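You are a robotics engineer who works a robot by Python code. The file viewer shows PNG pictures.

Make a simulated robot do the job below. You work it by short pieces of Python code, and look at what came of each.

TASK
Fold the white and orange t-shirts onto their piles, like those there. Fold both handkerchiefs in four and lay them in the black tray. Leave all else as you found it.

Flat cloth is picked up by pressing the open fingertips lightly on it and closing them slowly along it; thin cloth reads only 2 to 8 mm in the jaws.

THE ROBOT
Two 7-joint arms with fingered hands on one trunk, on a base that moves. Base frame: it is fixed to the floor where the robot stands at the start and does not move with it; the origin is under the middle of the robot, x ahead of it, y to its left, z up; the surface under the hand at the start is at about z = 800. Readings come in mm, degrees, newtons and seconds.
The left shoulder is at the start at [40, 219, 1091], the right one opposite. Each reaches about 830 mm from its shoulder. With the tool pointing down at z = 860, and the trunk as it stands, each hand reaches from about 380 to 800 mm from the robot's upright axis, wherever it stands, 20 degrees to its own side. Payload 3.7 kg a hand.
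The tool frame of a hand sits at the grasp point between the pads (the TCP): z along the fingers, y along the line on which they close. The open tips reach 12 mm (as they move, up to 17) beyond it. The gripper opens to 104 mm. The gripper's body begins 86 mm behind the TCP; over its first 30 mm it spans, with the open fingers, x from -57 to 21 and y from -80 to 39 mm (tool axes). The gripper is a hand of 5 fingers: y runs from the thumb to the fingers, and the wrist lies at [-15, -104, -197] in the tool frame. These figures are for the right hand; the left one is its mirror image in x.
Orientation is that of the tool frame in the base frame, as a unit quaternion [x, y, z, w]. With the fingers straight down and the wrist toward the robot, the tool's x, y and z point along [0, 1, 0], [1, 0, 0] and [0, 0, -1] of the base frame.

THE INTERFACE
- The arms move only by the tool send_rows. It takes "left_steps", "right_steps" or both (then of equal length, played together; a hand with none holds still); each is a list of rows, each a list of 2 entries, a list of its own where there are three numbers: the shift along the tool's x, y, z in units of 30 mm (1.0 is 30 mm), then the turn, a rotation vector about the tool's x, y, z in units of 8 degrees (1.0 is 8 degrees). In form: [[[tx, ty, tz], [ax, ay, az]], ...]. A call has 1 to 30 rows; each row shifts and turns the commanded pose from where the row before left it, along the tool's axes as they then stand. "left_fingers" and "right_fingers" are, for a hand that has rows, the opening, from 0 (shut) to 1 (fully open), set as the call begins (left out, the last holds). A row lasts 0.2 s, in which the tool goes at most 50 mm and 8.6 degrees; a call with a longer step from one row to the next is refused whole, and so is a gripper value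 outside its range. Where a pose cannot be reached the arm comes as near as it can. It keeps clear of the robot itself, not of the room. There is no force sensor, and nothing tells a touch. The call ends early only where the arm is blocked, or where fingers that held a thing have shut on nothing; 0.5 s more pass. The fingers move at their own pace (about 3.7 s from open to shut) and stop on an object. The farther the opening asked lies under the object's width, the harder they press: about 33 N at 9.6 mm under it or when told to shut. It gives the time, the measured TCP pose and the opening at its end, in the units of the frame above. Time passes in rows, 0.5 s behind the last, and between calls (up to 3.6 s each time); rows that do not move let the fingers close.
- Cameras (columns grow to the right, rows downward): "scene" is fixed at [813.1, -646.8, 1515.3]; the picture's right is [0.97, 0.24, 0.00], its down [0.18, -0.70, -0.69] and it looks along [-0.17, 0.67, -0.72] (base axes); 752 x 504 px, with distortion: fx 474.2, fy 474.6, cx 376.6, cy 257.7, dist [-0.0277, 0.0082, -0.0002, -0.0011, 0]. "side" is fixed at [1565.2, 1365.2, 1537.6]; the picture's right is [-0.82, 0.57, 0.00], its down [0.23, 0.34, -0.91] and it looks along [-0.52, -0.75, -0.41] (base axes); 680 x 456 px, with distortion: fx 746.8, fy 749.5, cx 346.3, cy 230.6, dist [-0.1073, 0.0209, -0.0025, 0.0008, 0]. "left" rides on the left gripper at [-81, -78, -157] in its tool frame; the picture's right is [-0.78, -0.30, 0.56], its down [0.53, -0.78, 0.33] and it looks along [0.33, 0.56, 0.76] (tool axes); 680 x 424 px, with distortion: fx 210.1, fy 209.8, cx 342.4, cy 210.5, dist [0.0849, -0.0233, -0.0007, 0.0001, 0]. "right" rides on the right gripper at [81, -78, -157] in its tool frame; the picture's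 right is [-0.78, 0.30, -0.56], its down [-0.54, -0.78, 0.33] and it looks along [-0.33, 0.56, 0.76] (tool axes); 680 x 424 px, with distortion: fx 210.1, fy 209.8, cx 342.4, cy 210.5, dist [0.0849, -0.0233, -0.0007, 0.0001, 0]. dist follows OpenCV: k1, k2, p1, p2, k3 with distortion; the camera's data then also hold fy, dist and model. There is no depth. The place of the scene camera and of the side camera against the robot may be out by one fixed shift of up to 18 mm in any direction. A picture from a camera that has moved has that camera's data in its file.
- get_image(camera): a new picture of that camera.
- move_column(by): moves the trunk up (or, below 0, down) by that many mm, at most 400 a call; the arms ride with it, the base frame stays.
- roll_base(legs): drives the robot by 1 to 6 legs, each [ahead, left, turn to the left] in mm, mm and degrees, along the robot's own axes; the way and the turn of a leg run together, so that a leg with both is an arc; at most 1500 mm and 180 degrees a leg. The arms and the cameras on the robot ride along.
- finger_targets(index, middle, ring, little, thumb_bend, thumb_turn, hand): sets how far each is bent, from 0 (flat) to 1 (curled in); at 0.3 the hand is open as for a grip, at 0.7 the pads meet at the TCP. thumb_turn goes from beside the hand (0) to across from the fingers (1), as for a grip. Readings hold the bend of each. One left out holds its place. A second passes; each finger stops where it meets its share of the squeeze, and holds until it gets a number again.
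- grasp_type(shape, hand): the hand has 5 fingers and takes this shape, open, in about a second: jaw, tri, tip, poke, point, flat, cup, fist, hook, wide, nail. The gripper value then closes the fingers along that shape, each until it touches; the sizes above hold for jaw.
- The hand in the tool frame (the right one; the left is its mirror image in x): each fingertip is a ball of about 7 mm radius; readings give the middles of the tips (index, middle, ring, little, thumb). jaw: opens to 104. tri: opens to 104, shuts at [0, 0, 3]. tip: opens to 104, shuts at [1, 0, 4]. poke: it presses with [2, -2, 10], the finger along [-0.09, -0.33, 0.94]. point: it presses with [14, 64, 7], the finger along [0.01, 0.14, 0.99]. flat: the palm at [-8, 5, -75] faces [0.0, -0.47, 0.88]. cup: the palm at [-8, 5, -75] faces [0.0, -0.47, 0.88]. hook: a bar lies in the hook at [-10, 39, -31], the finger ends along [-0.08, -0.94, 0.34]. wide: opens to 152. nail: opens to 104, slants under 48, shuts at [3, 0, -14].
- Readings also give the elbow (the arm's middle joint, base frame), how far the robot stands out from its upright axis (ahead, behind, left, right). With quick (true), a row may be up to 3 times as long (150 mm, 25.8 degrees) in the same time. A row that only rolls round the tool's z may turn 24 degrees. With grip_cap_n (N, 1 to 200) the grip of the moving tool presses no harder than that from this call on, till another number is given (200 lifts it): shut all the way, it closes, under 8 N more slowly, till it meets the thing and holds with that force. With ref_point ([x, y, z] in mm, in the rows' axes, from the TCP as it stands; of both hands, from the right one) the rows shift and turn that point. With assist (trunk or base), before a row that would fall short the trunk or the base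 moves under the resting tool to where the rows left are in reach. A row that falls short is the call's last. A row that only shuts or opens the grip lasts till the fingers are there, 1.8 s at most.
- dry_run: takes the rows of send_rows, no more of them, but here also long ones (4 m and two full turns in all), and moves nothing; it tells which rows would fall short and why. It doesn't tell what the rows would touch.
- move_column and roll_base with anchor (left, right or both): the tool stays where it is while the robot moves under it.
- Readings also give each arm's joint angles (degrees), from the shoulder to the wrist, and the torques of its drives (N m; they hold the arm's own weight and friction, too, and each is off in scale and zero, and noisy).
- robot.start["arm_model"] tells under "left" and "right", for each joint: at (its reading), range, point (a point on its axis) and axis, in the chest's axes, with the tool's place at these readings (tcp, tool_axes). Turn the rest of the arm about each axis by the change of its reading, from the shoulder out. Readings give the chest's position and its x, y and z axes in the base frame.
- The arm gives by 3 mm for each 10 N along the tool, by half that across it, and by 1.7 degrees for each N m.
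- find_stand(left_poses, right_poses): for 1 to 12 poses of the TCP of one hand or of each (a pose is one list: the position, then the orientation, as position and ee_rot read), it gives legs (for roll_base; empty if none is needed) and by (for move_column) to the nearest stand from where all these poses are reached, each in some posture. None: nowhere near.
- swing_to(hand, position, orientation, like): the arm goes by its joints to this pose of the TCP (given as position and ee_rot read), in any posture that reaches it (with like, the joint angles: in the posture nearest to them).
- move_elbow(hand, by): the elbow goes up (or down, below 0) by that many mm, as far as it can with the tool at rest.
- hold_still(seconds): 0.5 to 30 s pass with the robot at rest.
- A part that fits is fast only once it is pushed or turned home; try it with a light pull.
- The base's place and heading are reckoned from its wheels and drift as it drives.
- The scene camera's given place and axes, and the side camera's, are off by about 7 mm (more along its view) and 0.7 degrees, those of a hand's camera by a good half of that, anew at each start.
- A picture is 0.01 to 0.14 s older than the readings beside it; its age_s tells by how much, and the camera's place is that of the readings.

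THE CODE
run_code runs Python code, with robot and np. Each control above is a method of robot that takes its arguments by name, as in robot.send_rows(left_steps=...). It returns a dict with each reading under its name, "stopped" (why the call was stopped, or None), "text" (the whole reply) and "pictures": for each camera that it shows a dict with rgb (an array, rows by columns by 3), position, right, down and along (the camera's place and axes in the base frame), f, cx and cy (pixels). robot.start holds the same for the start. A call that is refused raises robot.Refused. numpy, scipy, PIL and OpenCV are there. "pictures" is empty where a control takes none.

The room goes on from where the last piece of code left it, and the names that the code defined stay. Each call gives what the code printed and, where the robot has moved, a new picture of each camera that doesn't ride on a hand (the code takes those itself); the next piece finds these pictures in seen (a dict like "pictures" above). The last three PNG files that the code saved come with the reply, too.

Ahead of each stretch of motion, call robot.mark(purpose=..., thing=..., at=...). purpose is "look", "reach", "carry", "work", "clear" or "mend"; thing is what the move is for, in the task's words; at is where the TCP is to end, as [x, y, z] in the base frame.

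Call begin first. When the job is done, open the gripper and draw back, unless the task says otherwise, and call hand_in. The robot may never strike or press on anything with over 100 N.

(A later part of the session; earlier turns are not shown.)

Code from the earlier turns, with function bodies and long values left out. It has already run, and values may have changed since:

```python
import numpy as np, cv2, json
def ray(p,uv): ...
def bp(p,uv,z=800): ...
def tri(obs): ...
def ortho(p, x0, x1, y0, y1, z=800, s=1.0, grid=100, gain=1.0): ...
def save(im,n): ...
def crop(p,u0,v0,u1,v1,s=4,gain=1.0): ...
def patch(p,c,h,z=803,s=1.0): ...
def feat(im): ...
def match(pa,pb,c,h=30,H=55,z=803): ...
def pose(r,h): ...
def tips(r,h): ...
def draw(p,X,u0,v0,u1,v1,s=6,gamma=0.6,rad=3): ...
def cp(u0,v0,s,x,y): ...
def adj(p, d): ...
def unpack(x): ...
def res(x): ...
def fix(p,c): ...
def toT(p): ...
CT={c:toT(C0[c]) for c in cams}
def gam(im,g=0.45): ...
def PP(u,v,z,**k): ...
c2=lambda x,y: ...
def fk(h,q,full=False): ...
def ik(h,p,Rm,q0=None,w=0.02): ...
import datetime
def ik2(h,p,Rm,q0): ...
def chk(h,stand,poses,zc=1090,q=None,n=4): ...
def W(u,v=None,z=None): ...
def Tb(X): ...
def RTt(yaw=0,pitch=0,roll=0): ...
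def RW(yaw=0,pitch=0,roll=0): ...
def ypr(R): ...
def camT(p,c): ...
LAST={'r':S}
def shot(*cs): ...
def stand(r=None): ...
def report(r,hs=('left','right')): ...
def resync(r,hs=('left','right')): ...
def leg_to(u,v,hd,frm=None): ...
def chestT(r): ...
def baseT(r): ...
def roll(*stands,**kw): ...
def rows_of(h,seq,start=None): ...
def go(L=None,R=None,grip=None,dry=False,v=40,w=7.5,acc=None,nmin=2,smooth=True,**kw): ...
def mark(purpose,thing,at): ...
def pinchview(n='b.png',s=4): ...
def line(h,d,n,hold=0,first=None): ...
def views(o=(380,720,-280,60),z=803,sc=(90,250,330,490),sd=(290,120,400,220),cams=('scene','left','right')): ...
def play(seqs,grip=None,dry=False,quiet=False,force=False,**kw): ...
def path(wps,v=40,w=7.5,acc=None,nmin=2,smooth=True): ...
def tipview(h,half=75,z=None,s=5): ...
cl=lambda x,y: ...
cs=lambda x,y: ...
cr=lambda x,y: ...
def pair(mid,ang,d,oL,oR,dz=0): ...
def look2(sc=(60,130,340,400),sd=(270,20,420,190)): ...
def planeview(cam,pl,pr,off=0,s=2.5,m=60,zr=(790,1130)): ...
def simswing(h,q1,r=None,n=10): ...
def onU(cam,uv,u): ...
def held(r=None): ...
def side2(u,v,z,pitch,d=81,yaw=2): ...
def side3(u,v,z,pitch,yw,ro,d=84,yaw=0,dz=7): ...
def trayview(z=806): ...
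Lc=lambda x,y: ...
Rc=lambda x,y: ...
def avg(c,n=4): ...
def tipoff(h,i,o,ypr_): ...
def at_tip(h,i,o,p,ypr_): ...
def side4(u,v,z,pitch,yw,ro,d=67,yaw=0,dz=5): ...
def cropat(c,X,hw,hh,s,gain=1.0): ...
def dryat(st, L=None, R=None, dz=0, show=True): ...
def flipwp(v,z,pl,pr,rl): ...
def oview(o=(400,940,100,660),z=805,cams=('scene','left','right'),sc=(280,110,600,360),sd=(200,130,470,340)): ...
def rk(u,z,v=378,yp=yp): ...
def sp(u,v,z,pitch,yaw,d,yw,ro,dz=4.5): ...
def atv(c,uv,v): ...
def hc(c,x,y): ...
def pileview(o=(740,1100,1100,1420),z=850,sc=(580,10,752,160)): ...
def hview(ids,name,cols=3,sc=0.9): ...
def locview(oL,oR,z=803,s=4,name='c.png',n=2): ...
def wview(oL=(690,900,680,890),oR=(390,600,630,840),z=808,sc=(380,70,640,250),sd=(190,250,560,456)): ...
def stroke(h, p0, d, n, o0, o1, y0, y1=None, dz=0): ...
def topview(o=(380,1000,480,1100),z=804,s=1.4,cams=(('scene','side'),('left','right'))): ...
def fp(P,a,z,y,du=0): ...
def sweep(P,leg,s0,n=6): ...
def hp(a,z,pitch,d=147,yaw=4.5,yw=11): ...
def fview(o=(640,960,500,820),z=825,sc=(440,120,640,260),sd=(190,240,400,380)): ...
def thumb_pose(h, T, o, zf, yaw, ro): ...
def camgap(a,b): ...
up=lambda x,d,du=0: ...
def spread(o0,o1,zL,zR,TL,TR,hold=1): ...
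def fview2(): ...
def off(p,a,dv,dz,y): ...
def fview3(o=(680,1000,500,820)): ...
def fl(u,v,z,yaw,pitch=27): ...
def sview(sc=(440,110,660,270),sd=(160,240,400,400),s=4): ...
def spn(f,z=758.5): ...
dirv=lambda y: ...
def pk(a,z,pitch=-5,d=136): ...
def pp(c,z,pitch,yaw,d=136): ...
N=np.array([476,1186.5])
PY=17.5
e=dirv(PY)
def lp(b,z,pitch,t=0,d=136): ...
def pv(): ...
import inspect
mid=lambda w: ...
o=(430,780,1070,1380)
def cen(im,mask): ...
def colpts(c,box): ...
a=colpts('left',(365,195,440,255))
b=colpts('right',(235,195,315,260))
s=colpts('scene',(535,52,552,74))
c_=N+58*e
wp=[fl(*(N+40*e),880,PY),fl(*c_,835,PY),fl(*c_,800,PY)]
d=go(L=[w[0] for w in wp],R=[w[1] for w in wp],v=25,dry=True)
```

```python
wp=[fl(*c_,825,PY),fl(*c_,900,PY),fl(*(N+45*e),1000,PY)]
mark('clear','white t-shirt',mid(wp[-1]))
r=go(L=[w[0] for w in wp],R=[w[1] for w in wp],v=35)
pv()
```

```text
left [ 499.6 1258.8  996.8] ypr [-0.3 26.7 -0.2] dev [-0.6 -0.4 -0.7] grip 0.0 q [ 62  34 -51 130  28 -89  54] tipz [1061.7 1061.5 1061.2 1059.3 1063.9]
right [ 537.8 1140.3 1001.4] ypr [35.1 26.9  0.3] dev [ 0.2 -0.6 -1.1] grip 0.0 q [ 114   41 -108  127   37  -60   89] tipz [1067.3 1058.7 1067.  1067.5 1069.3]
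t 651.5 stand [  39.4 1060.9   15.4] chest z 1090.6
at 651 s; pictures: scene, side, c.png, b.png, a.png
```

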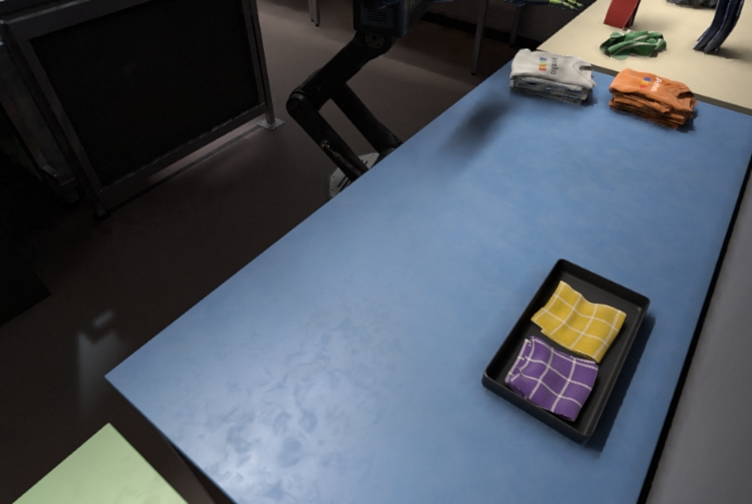

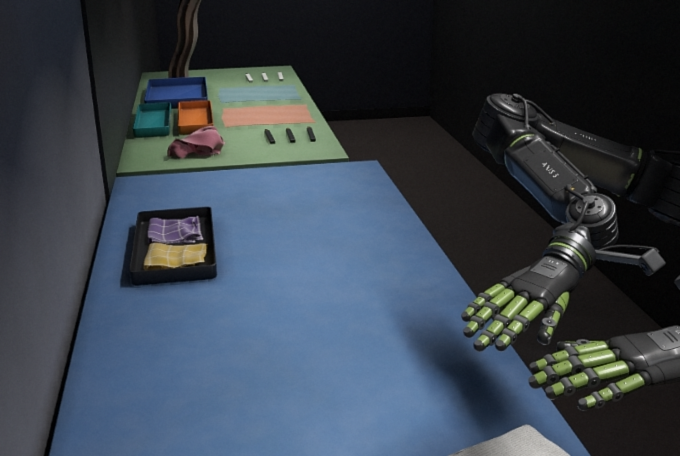

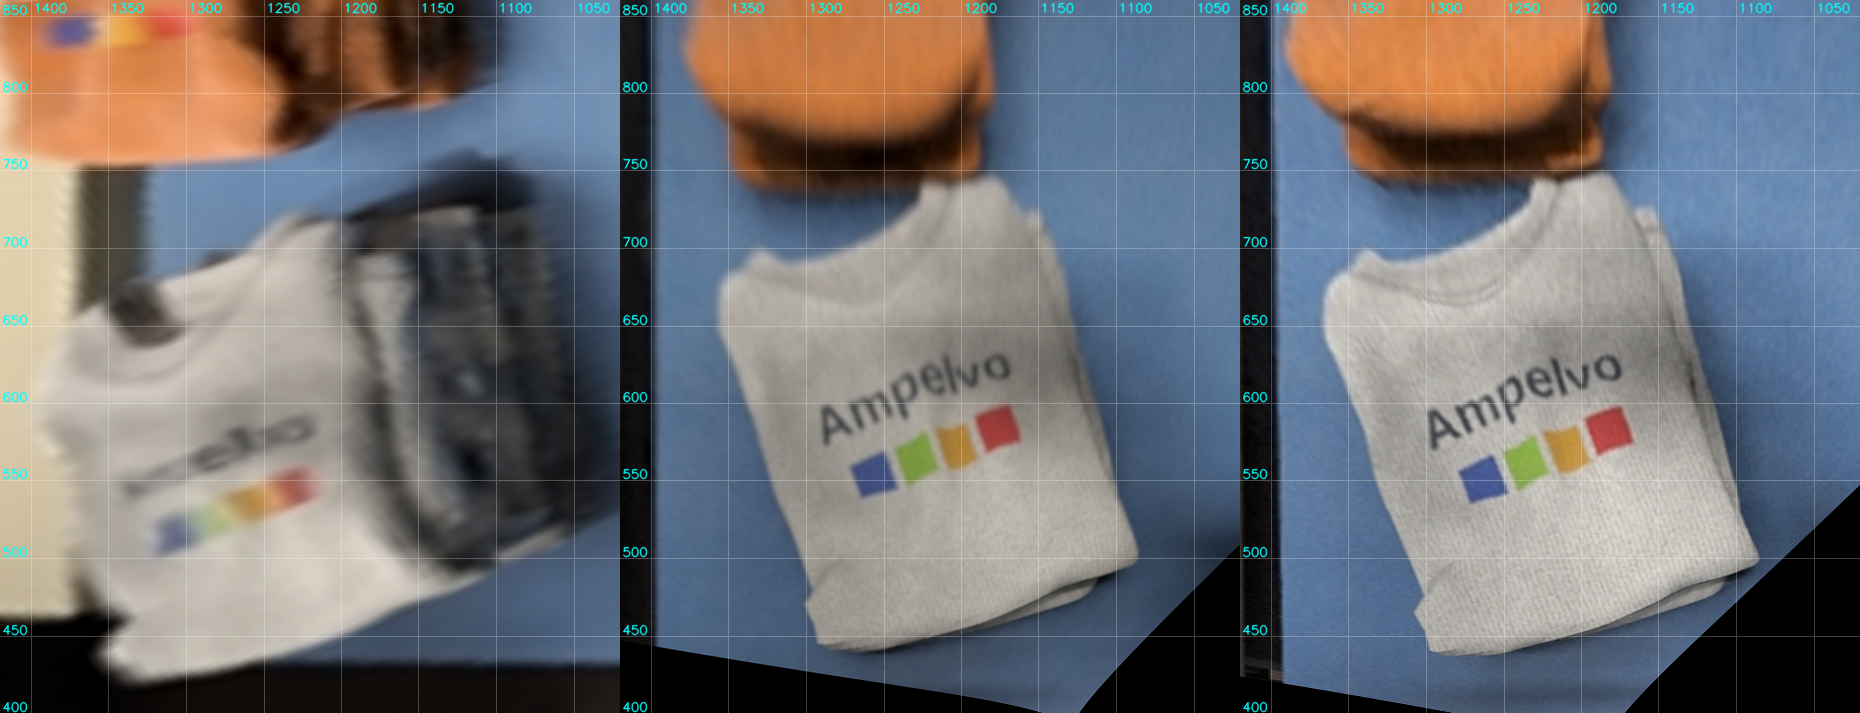

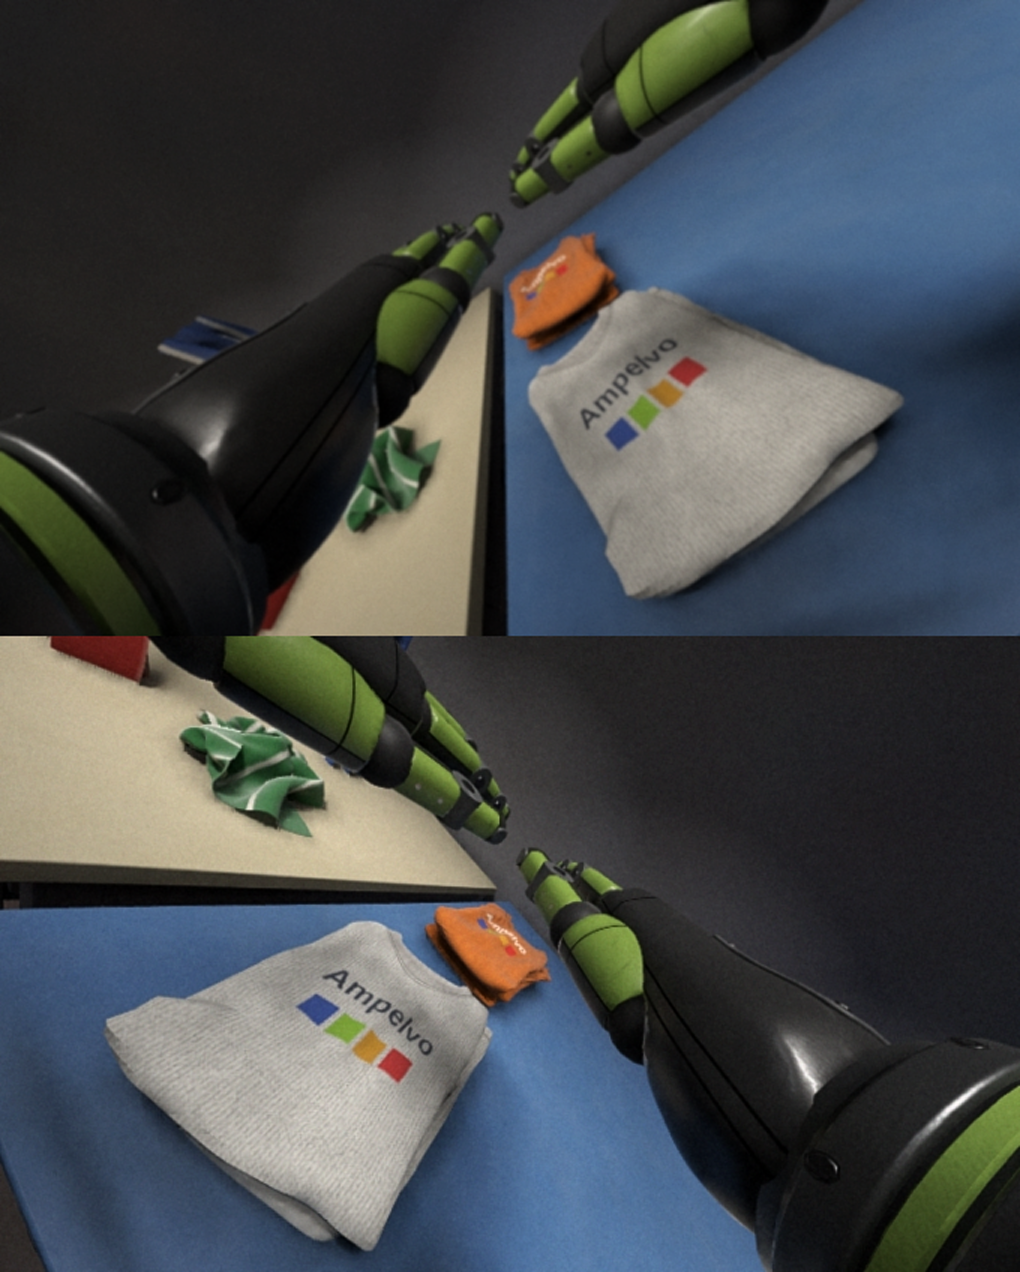

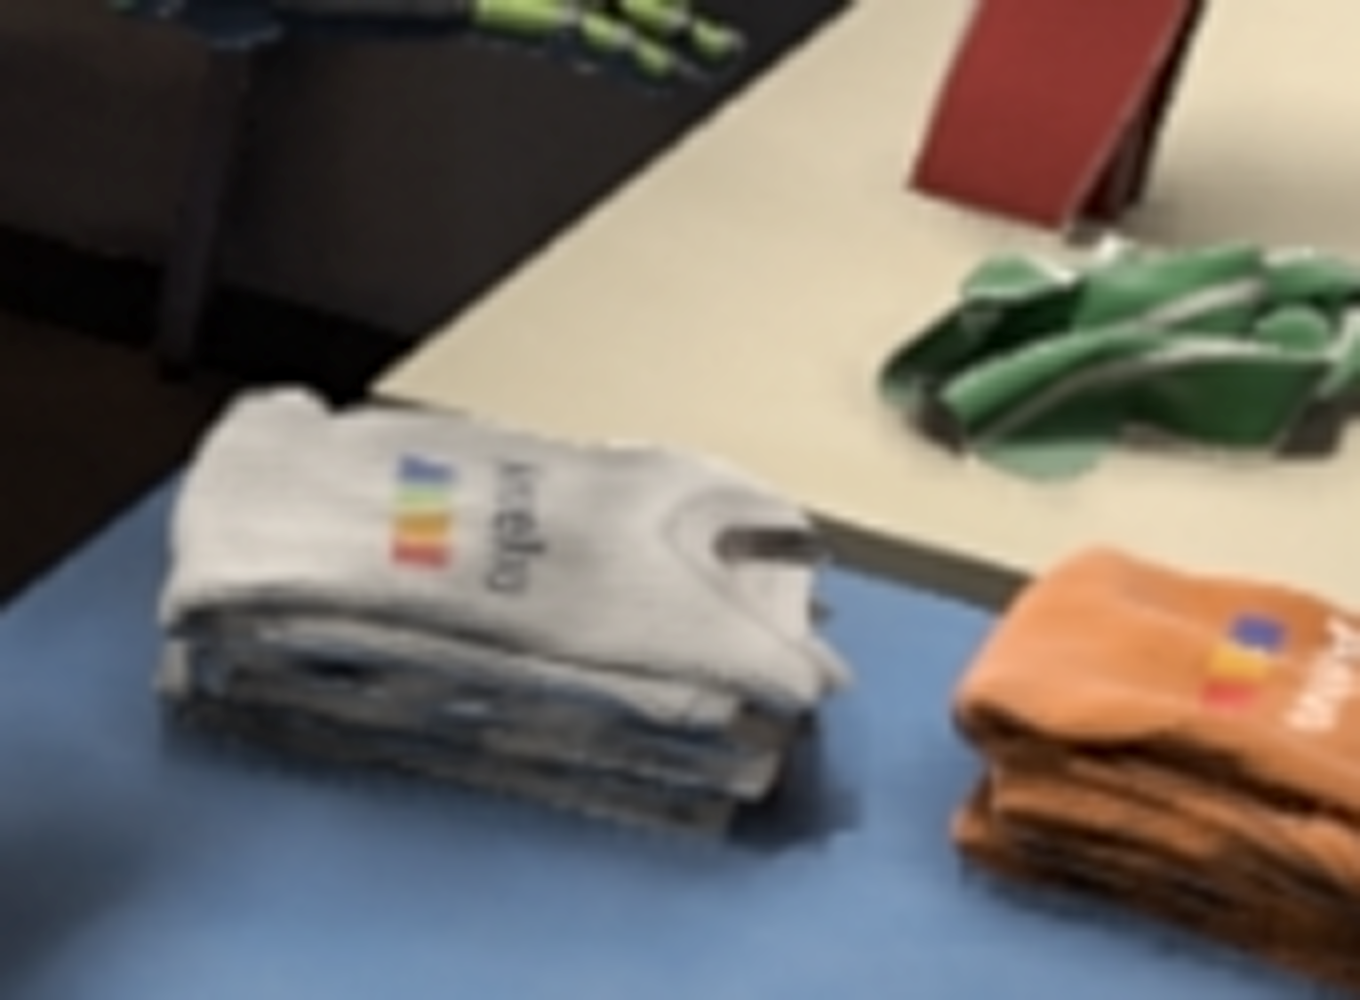

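```python
for c in ('scene','side'): avg(c,4)
s0=robot.start['pictures']
save(np.vstack([np.hstack([s0['scene']['rgb'],CT['scene']['rgb']]),np.pad(np.hstack([s0['side']['rgb'],CT['side']['rgb']]),((0,0),(0,144),(0,0)))]),'a.png')
p0=dict(CT['scene']); p0['rgb']=s0['scene']['rgb']
save(np.vstack([gam(crop(p0,495,35,710,140,s=7),1.0),gam(crop(CT['scene'],495,35,710,140,s=7),1.0)]),'b.png')
o=(430,1050,1060,1420)
save(np.hstack([ortho(CT['left'],*o,z=860,s=1.5,grid=50),ortho(CT['right'],*o,z=860,s=1.5,grid=50),cv2.resize(crop(CT['scene'],475,250,660,450,s=4),(860,930))]),'c.png')
print(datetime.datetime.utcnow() if hasattr(datetime,'datetime') else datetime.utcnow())
```

```text
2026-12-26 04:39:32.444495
at 651 s; pictures: a.png, b.png, c.png
```

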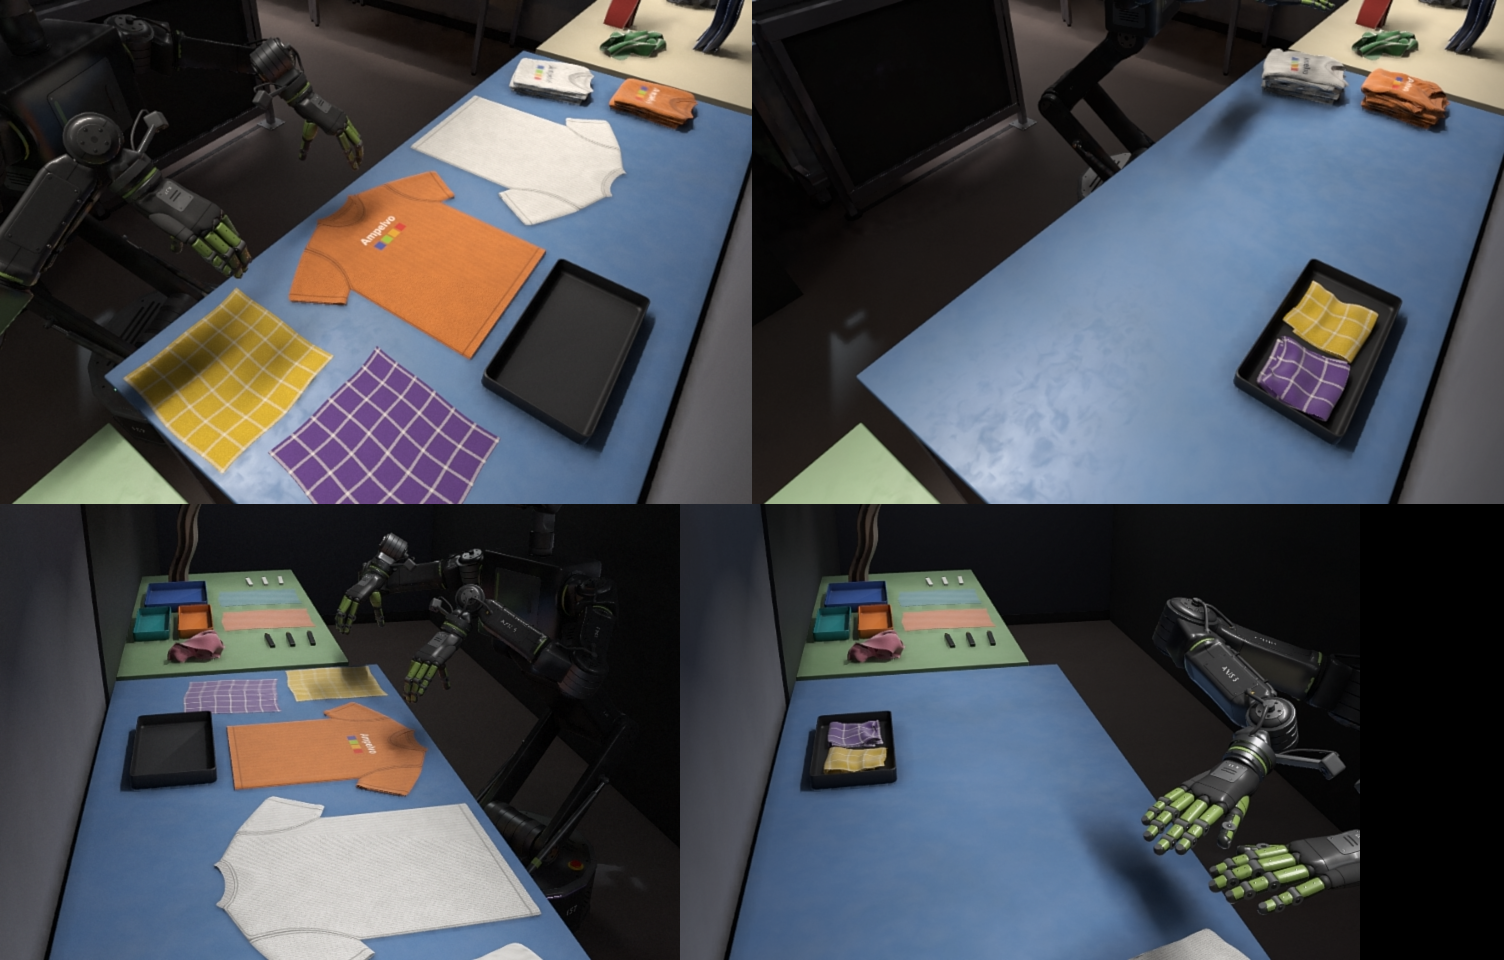

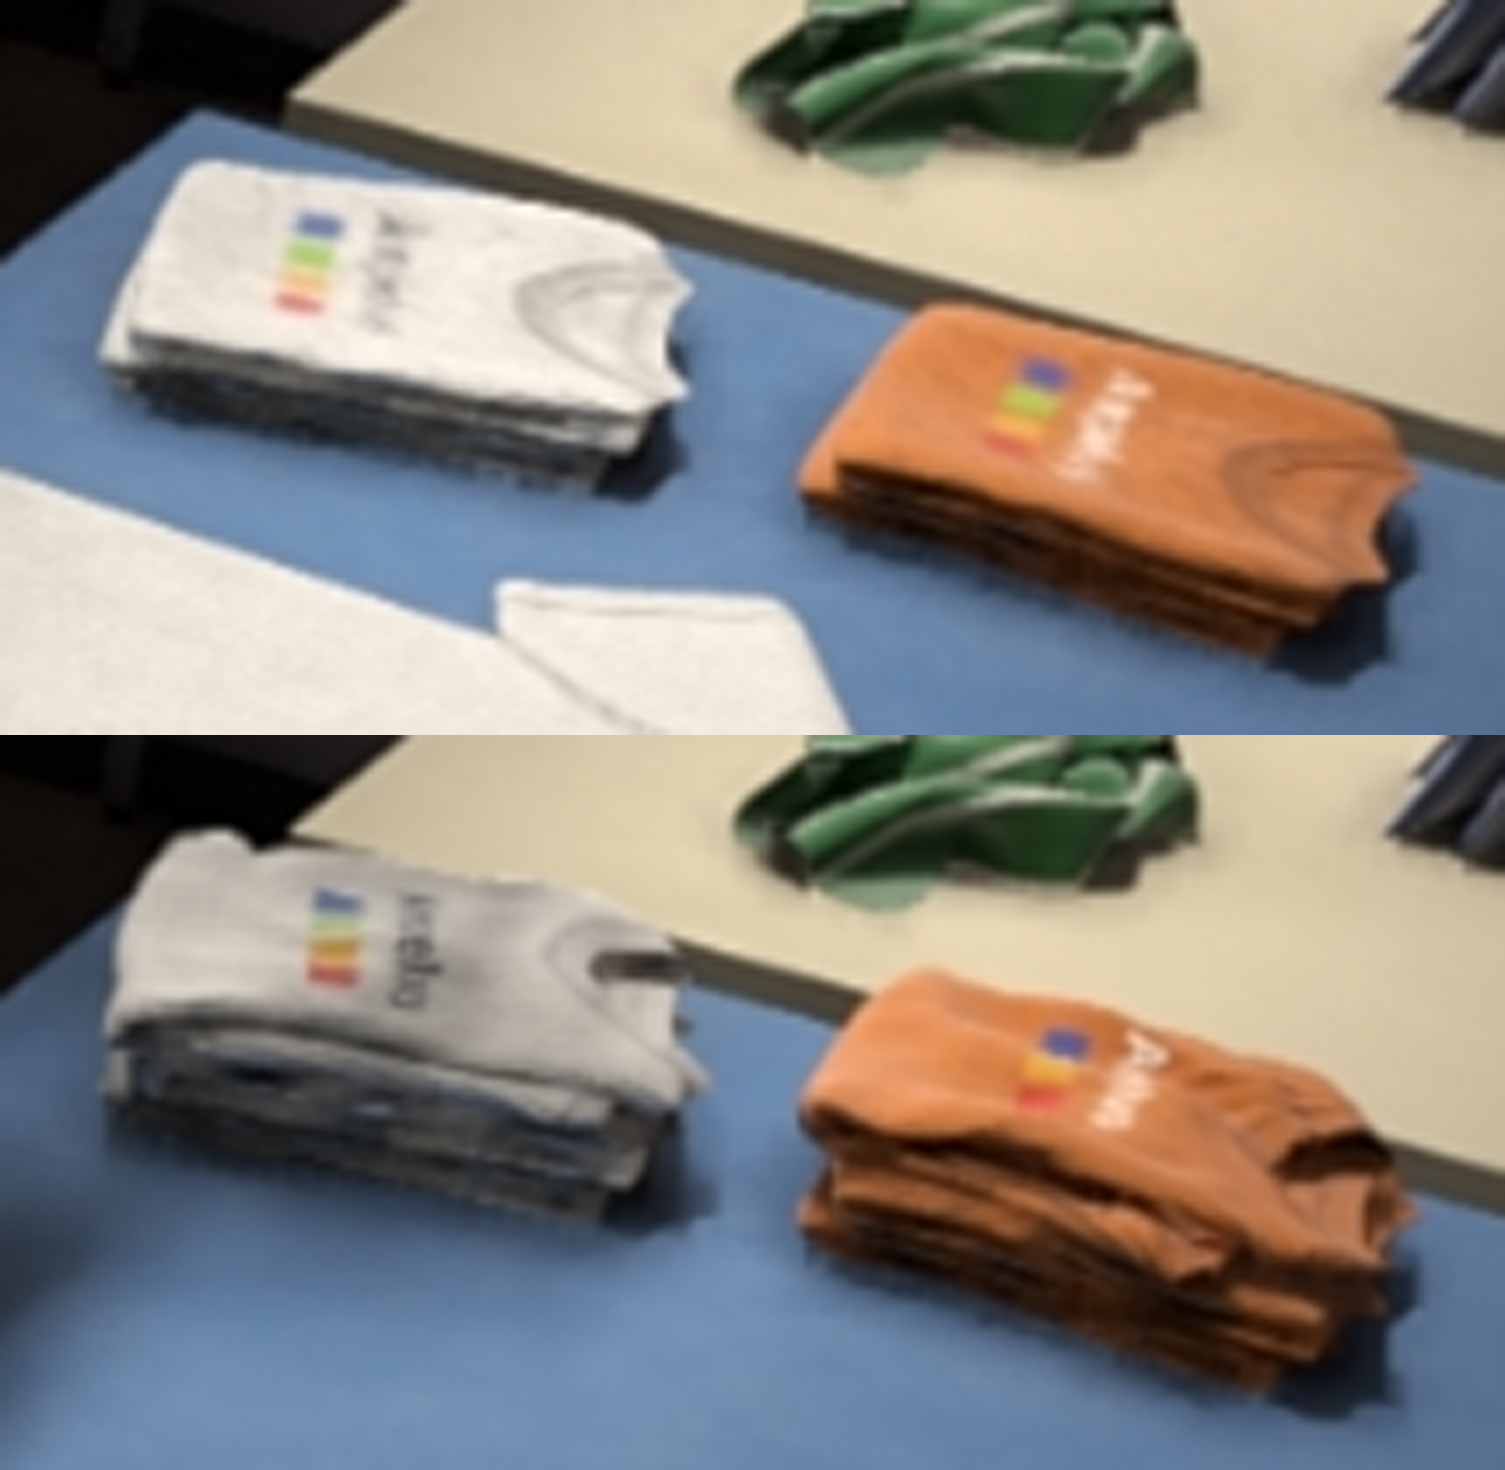

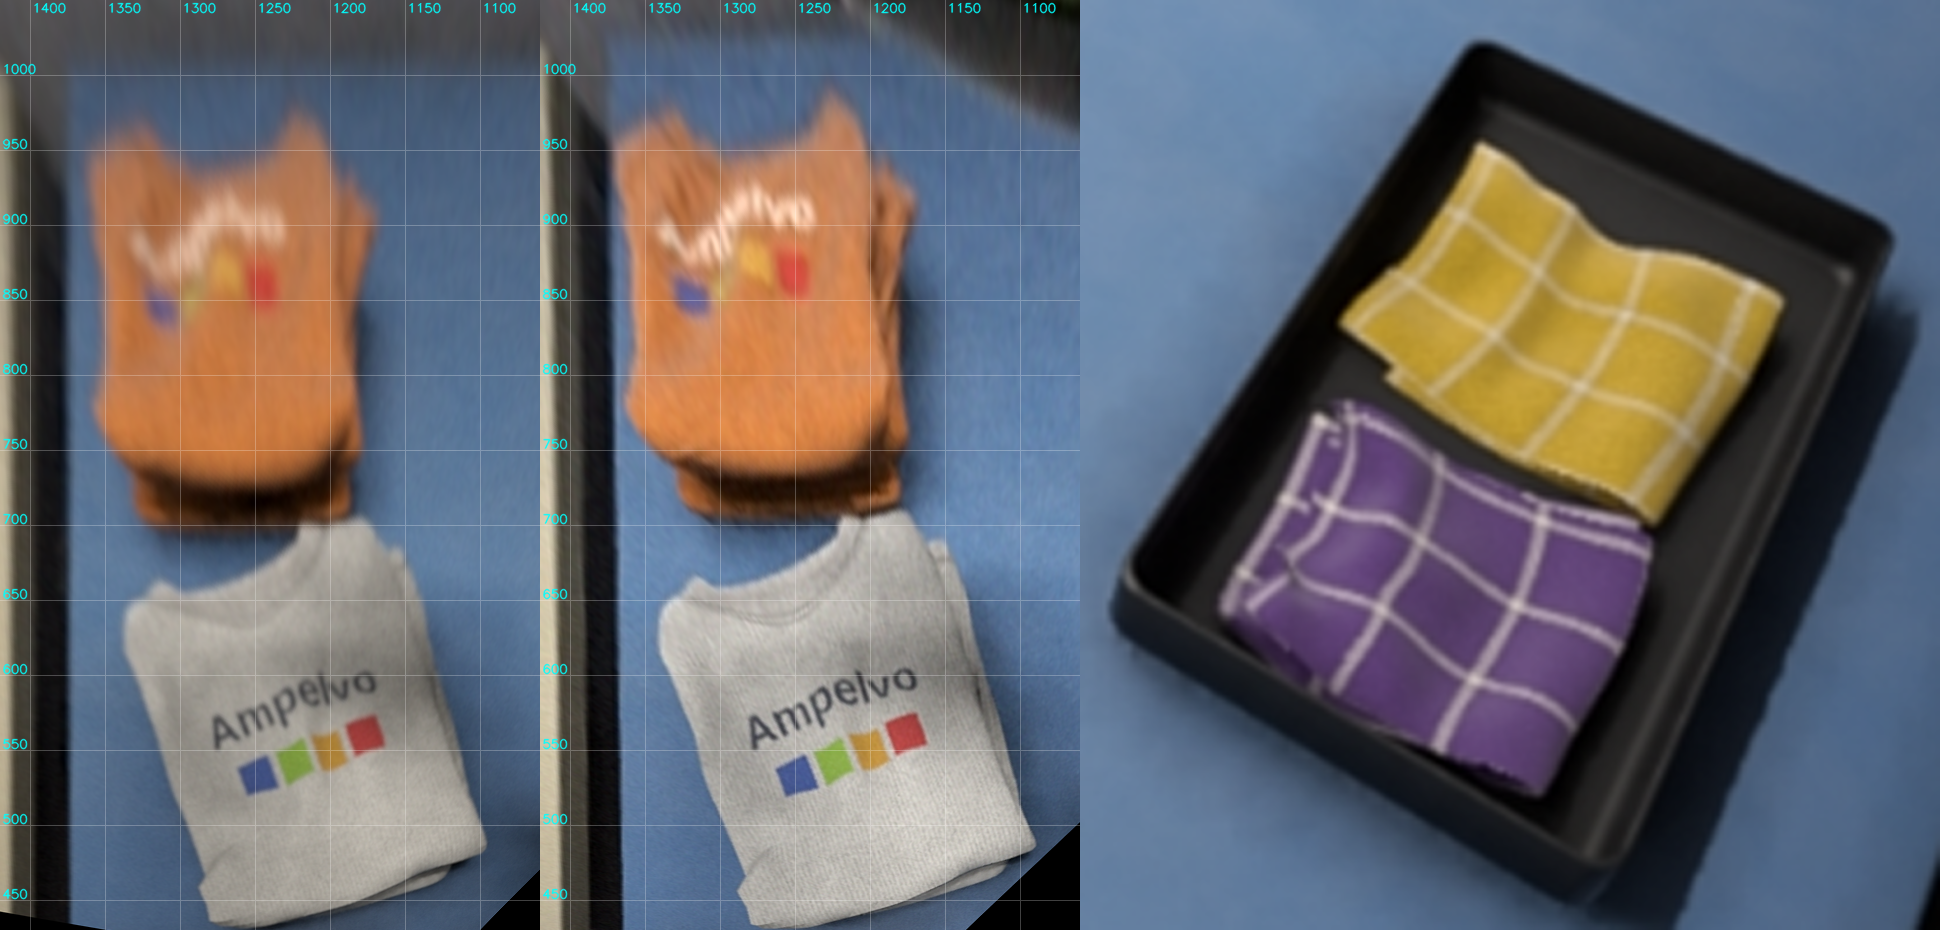

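```python
for c in ('left','right'): avg(c,4)
o=(720,1020,1150,1400)
rows=[]
for z in (852,864,876):
    rows.append(np.hstack([ortho(CT[c],*o,z=z,s=1.6,grid=50) for c in ('scene','left','right')]))
save(np.vstack(rows),'c.png')
save(np.hstack([gam(crop(CT['left'],330,145,425,240,s=9),1.1),gam(crop(CT['right'],277,168,372,263,s=9),1.1)]),'b.png')
```

```text
at 651 s; pictures: c.png, b.png
```

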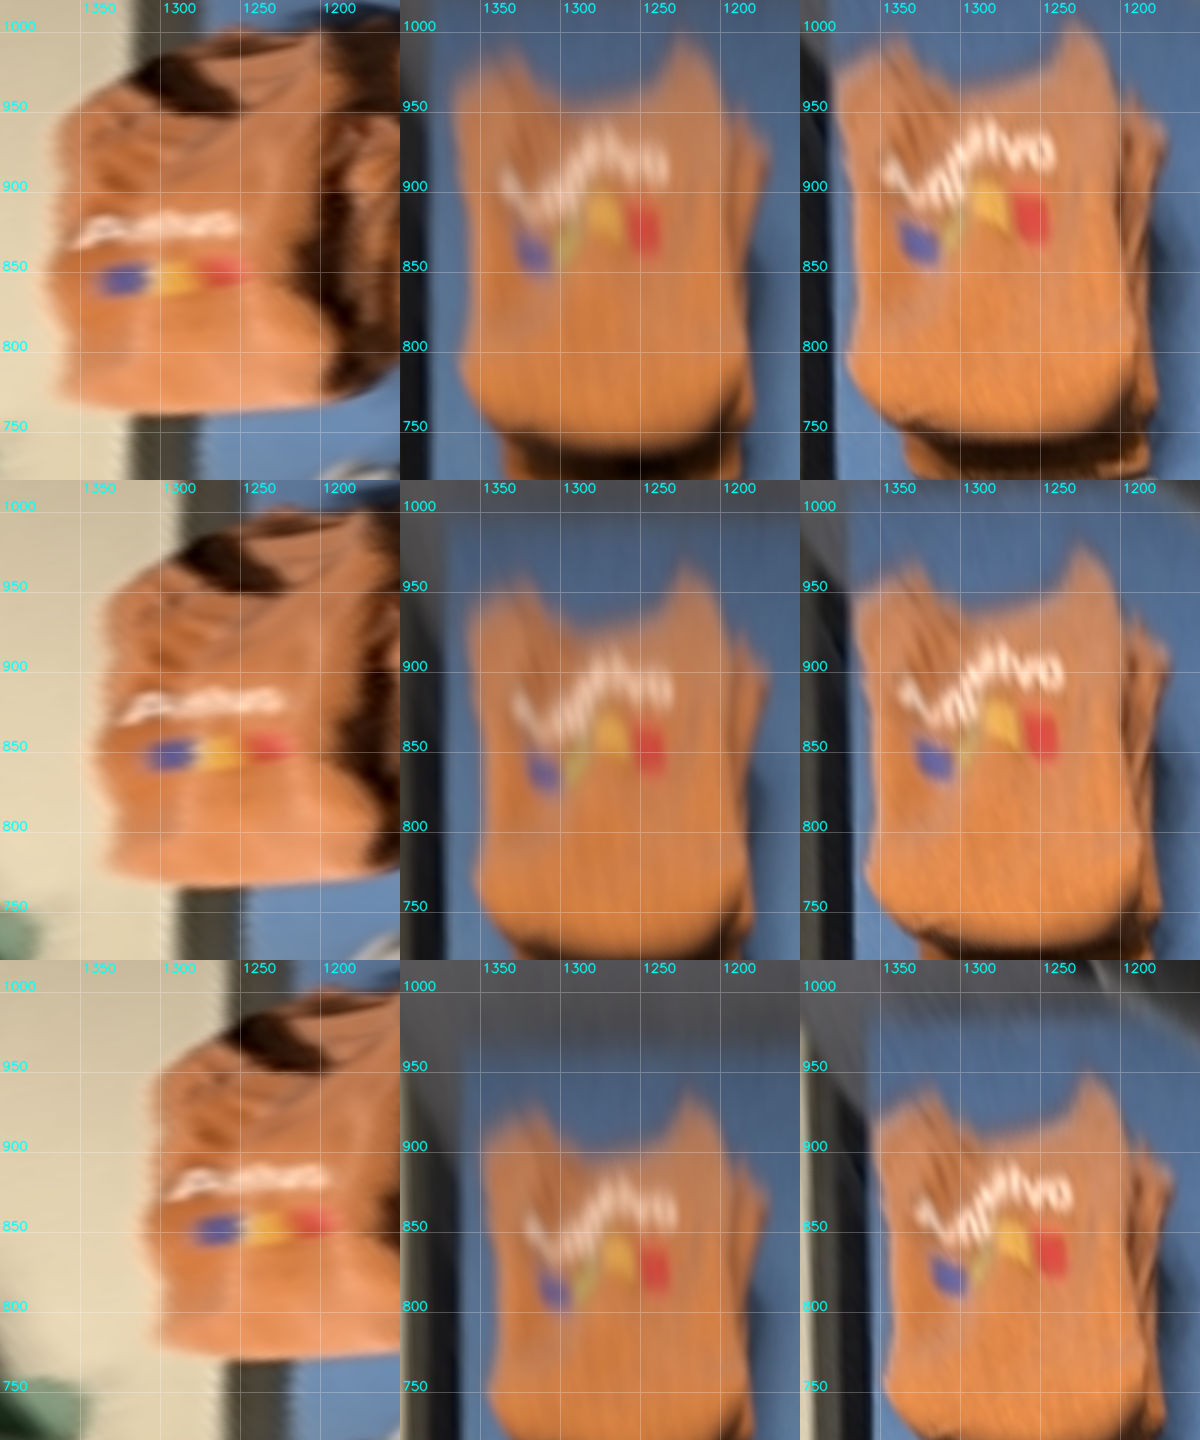

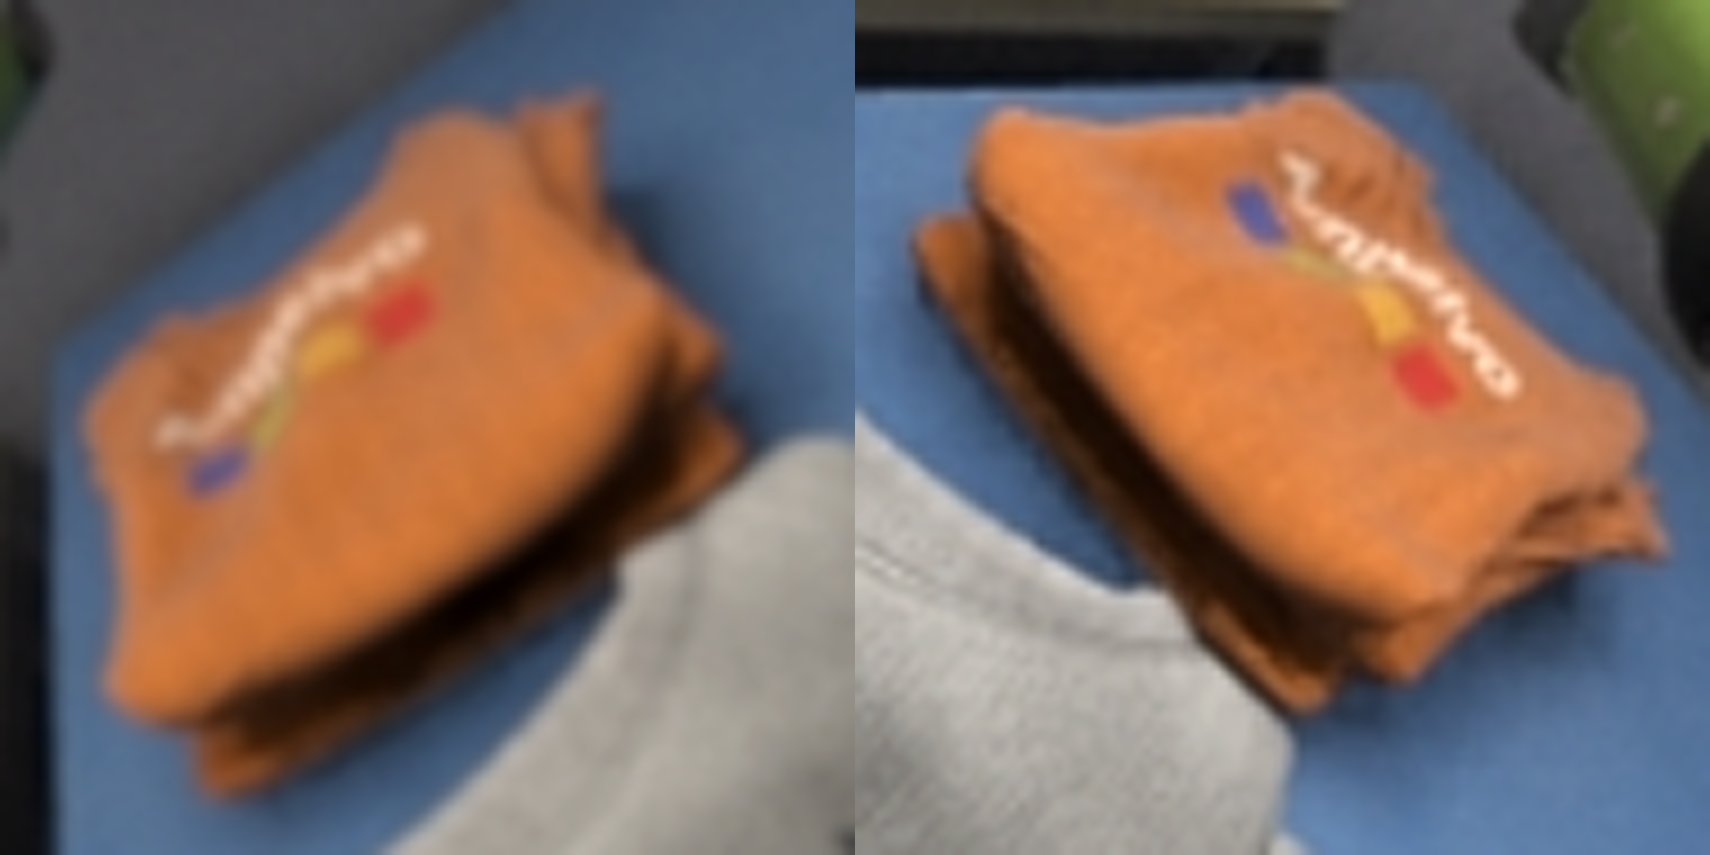

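```python
hd=np.radians(15.4); back=np.array([-180*np.cos(hd),-180*np.sin(hd),0])
mark('clear','white t-shirt',mid(fl(*(N+45*e),1000,PY))+back)
for h in ('left','right'):
    r=robot.grasp_type(shape='jaw',hand=h)
r=robot.roll_base(legs=[[-180,0,0]])
LAST['r']=r; resync(r); report(r,('left','right')); print(r['stopped'])
for c in ('scene','left','right'): avg(c,2)
save(gam(crop(CT['scene'],495,35,710,140,s=6),1.0),'a.png')
save(gam(np.vstack([CT['left']['rgb'],CT['right']['rgb']]),1.2),'b.png')
```

```text
left [ 326.9 1210.2  997.5] ypr [-0.4 26.9 -0. ] dev [0. 0. 0.] grip 99.2 q [ 63  34 -51 130  27 -89  54] tipz [1021.3 1020.3 1024.6 1036.6  968.3]
right [ 364.7 1091.9 1002.4] ypr [35.3 27.   0.3] dev [0. 0. 0.] grip 95.7 q [ 114   41 -108  127   37  -60   89] tipz [1026.2 1025.2 1028.5 1044.7  974.2]
t 655.2 stand [-132.4 1015.    15.5] chest z 1090.6
None
at 656 s; pictures: scene, side, a.png, b.png
```

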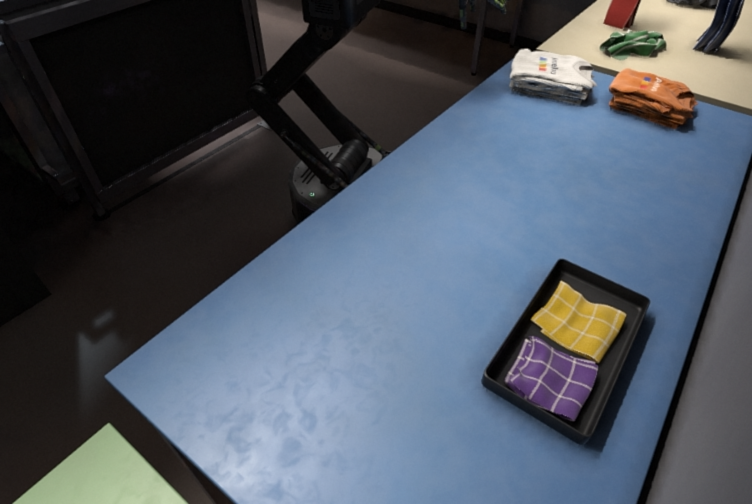

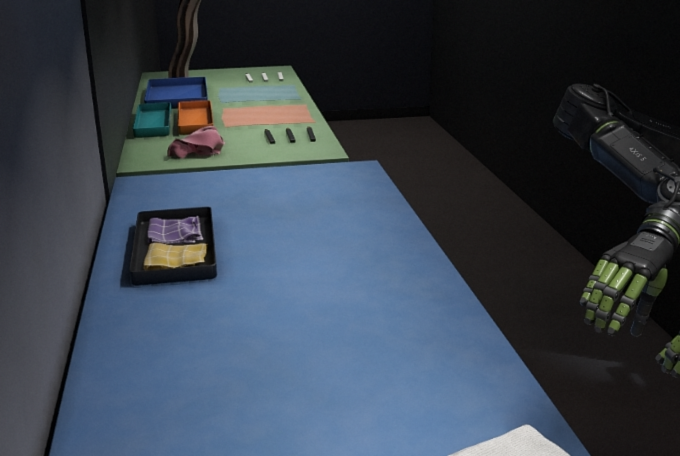

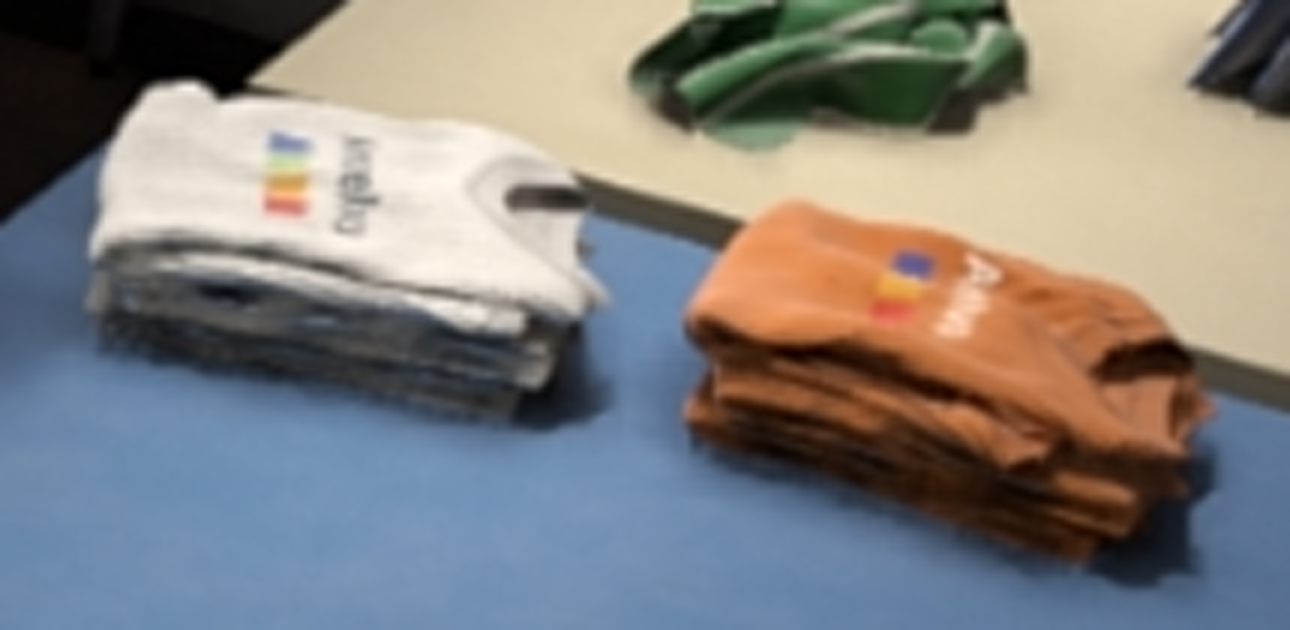

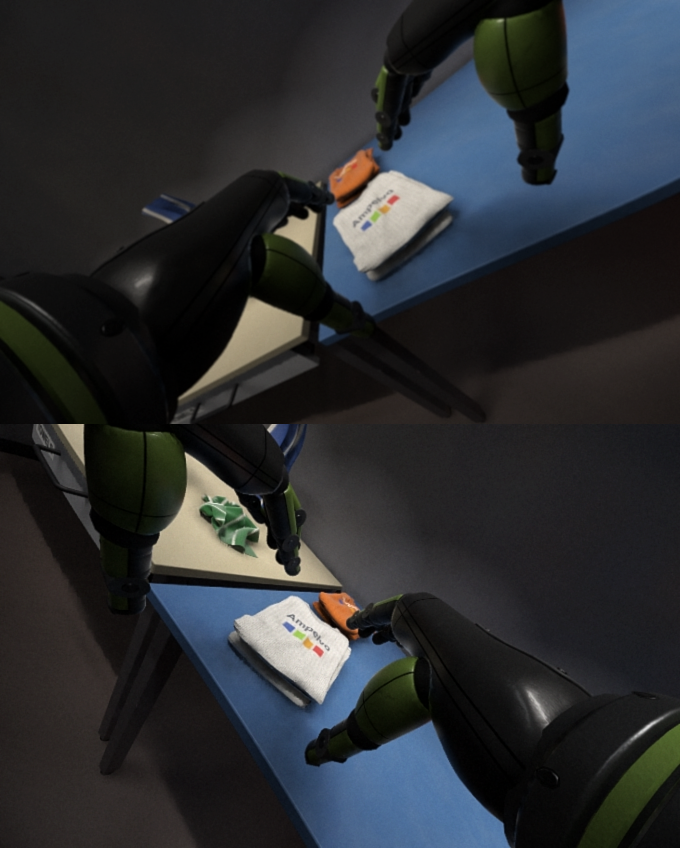

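Request:
hand_in()

```text
Handed in.
```

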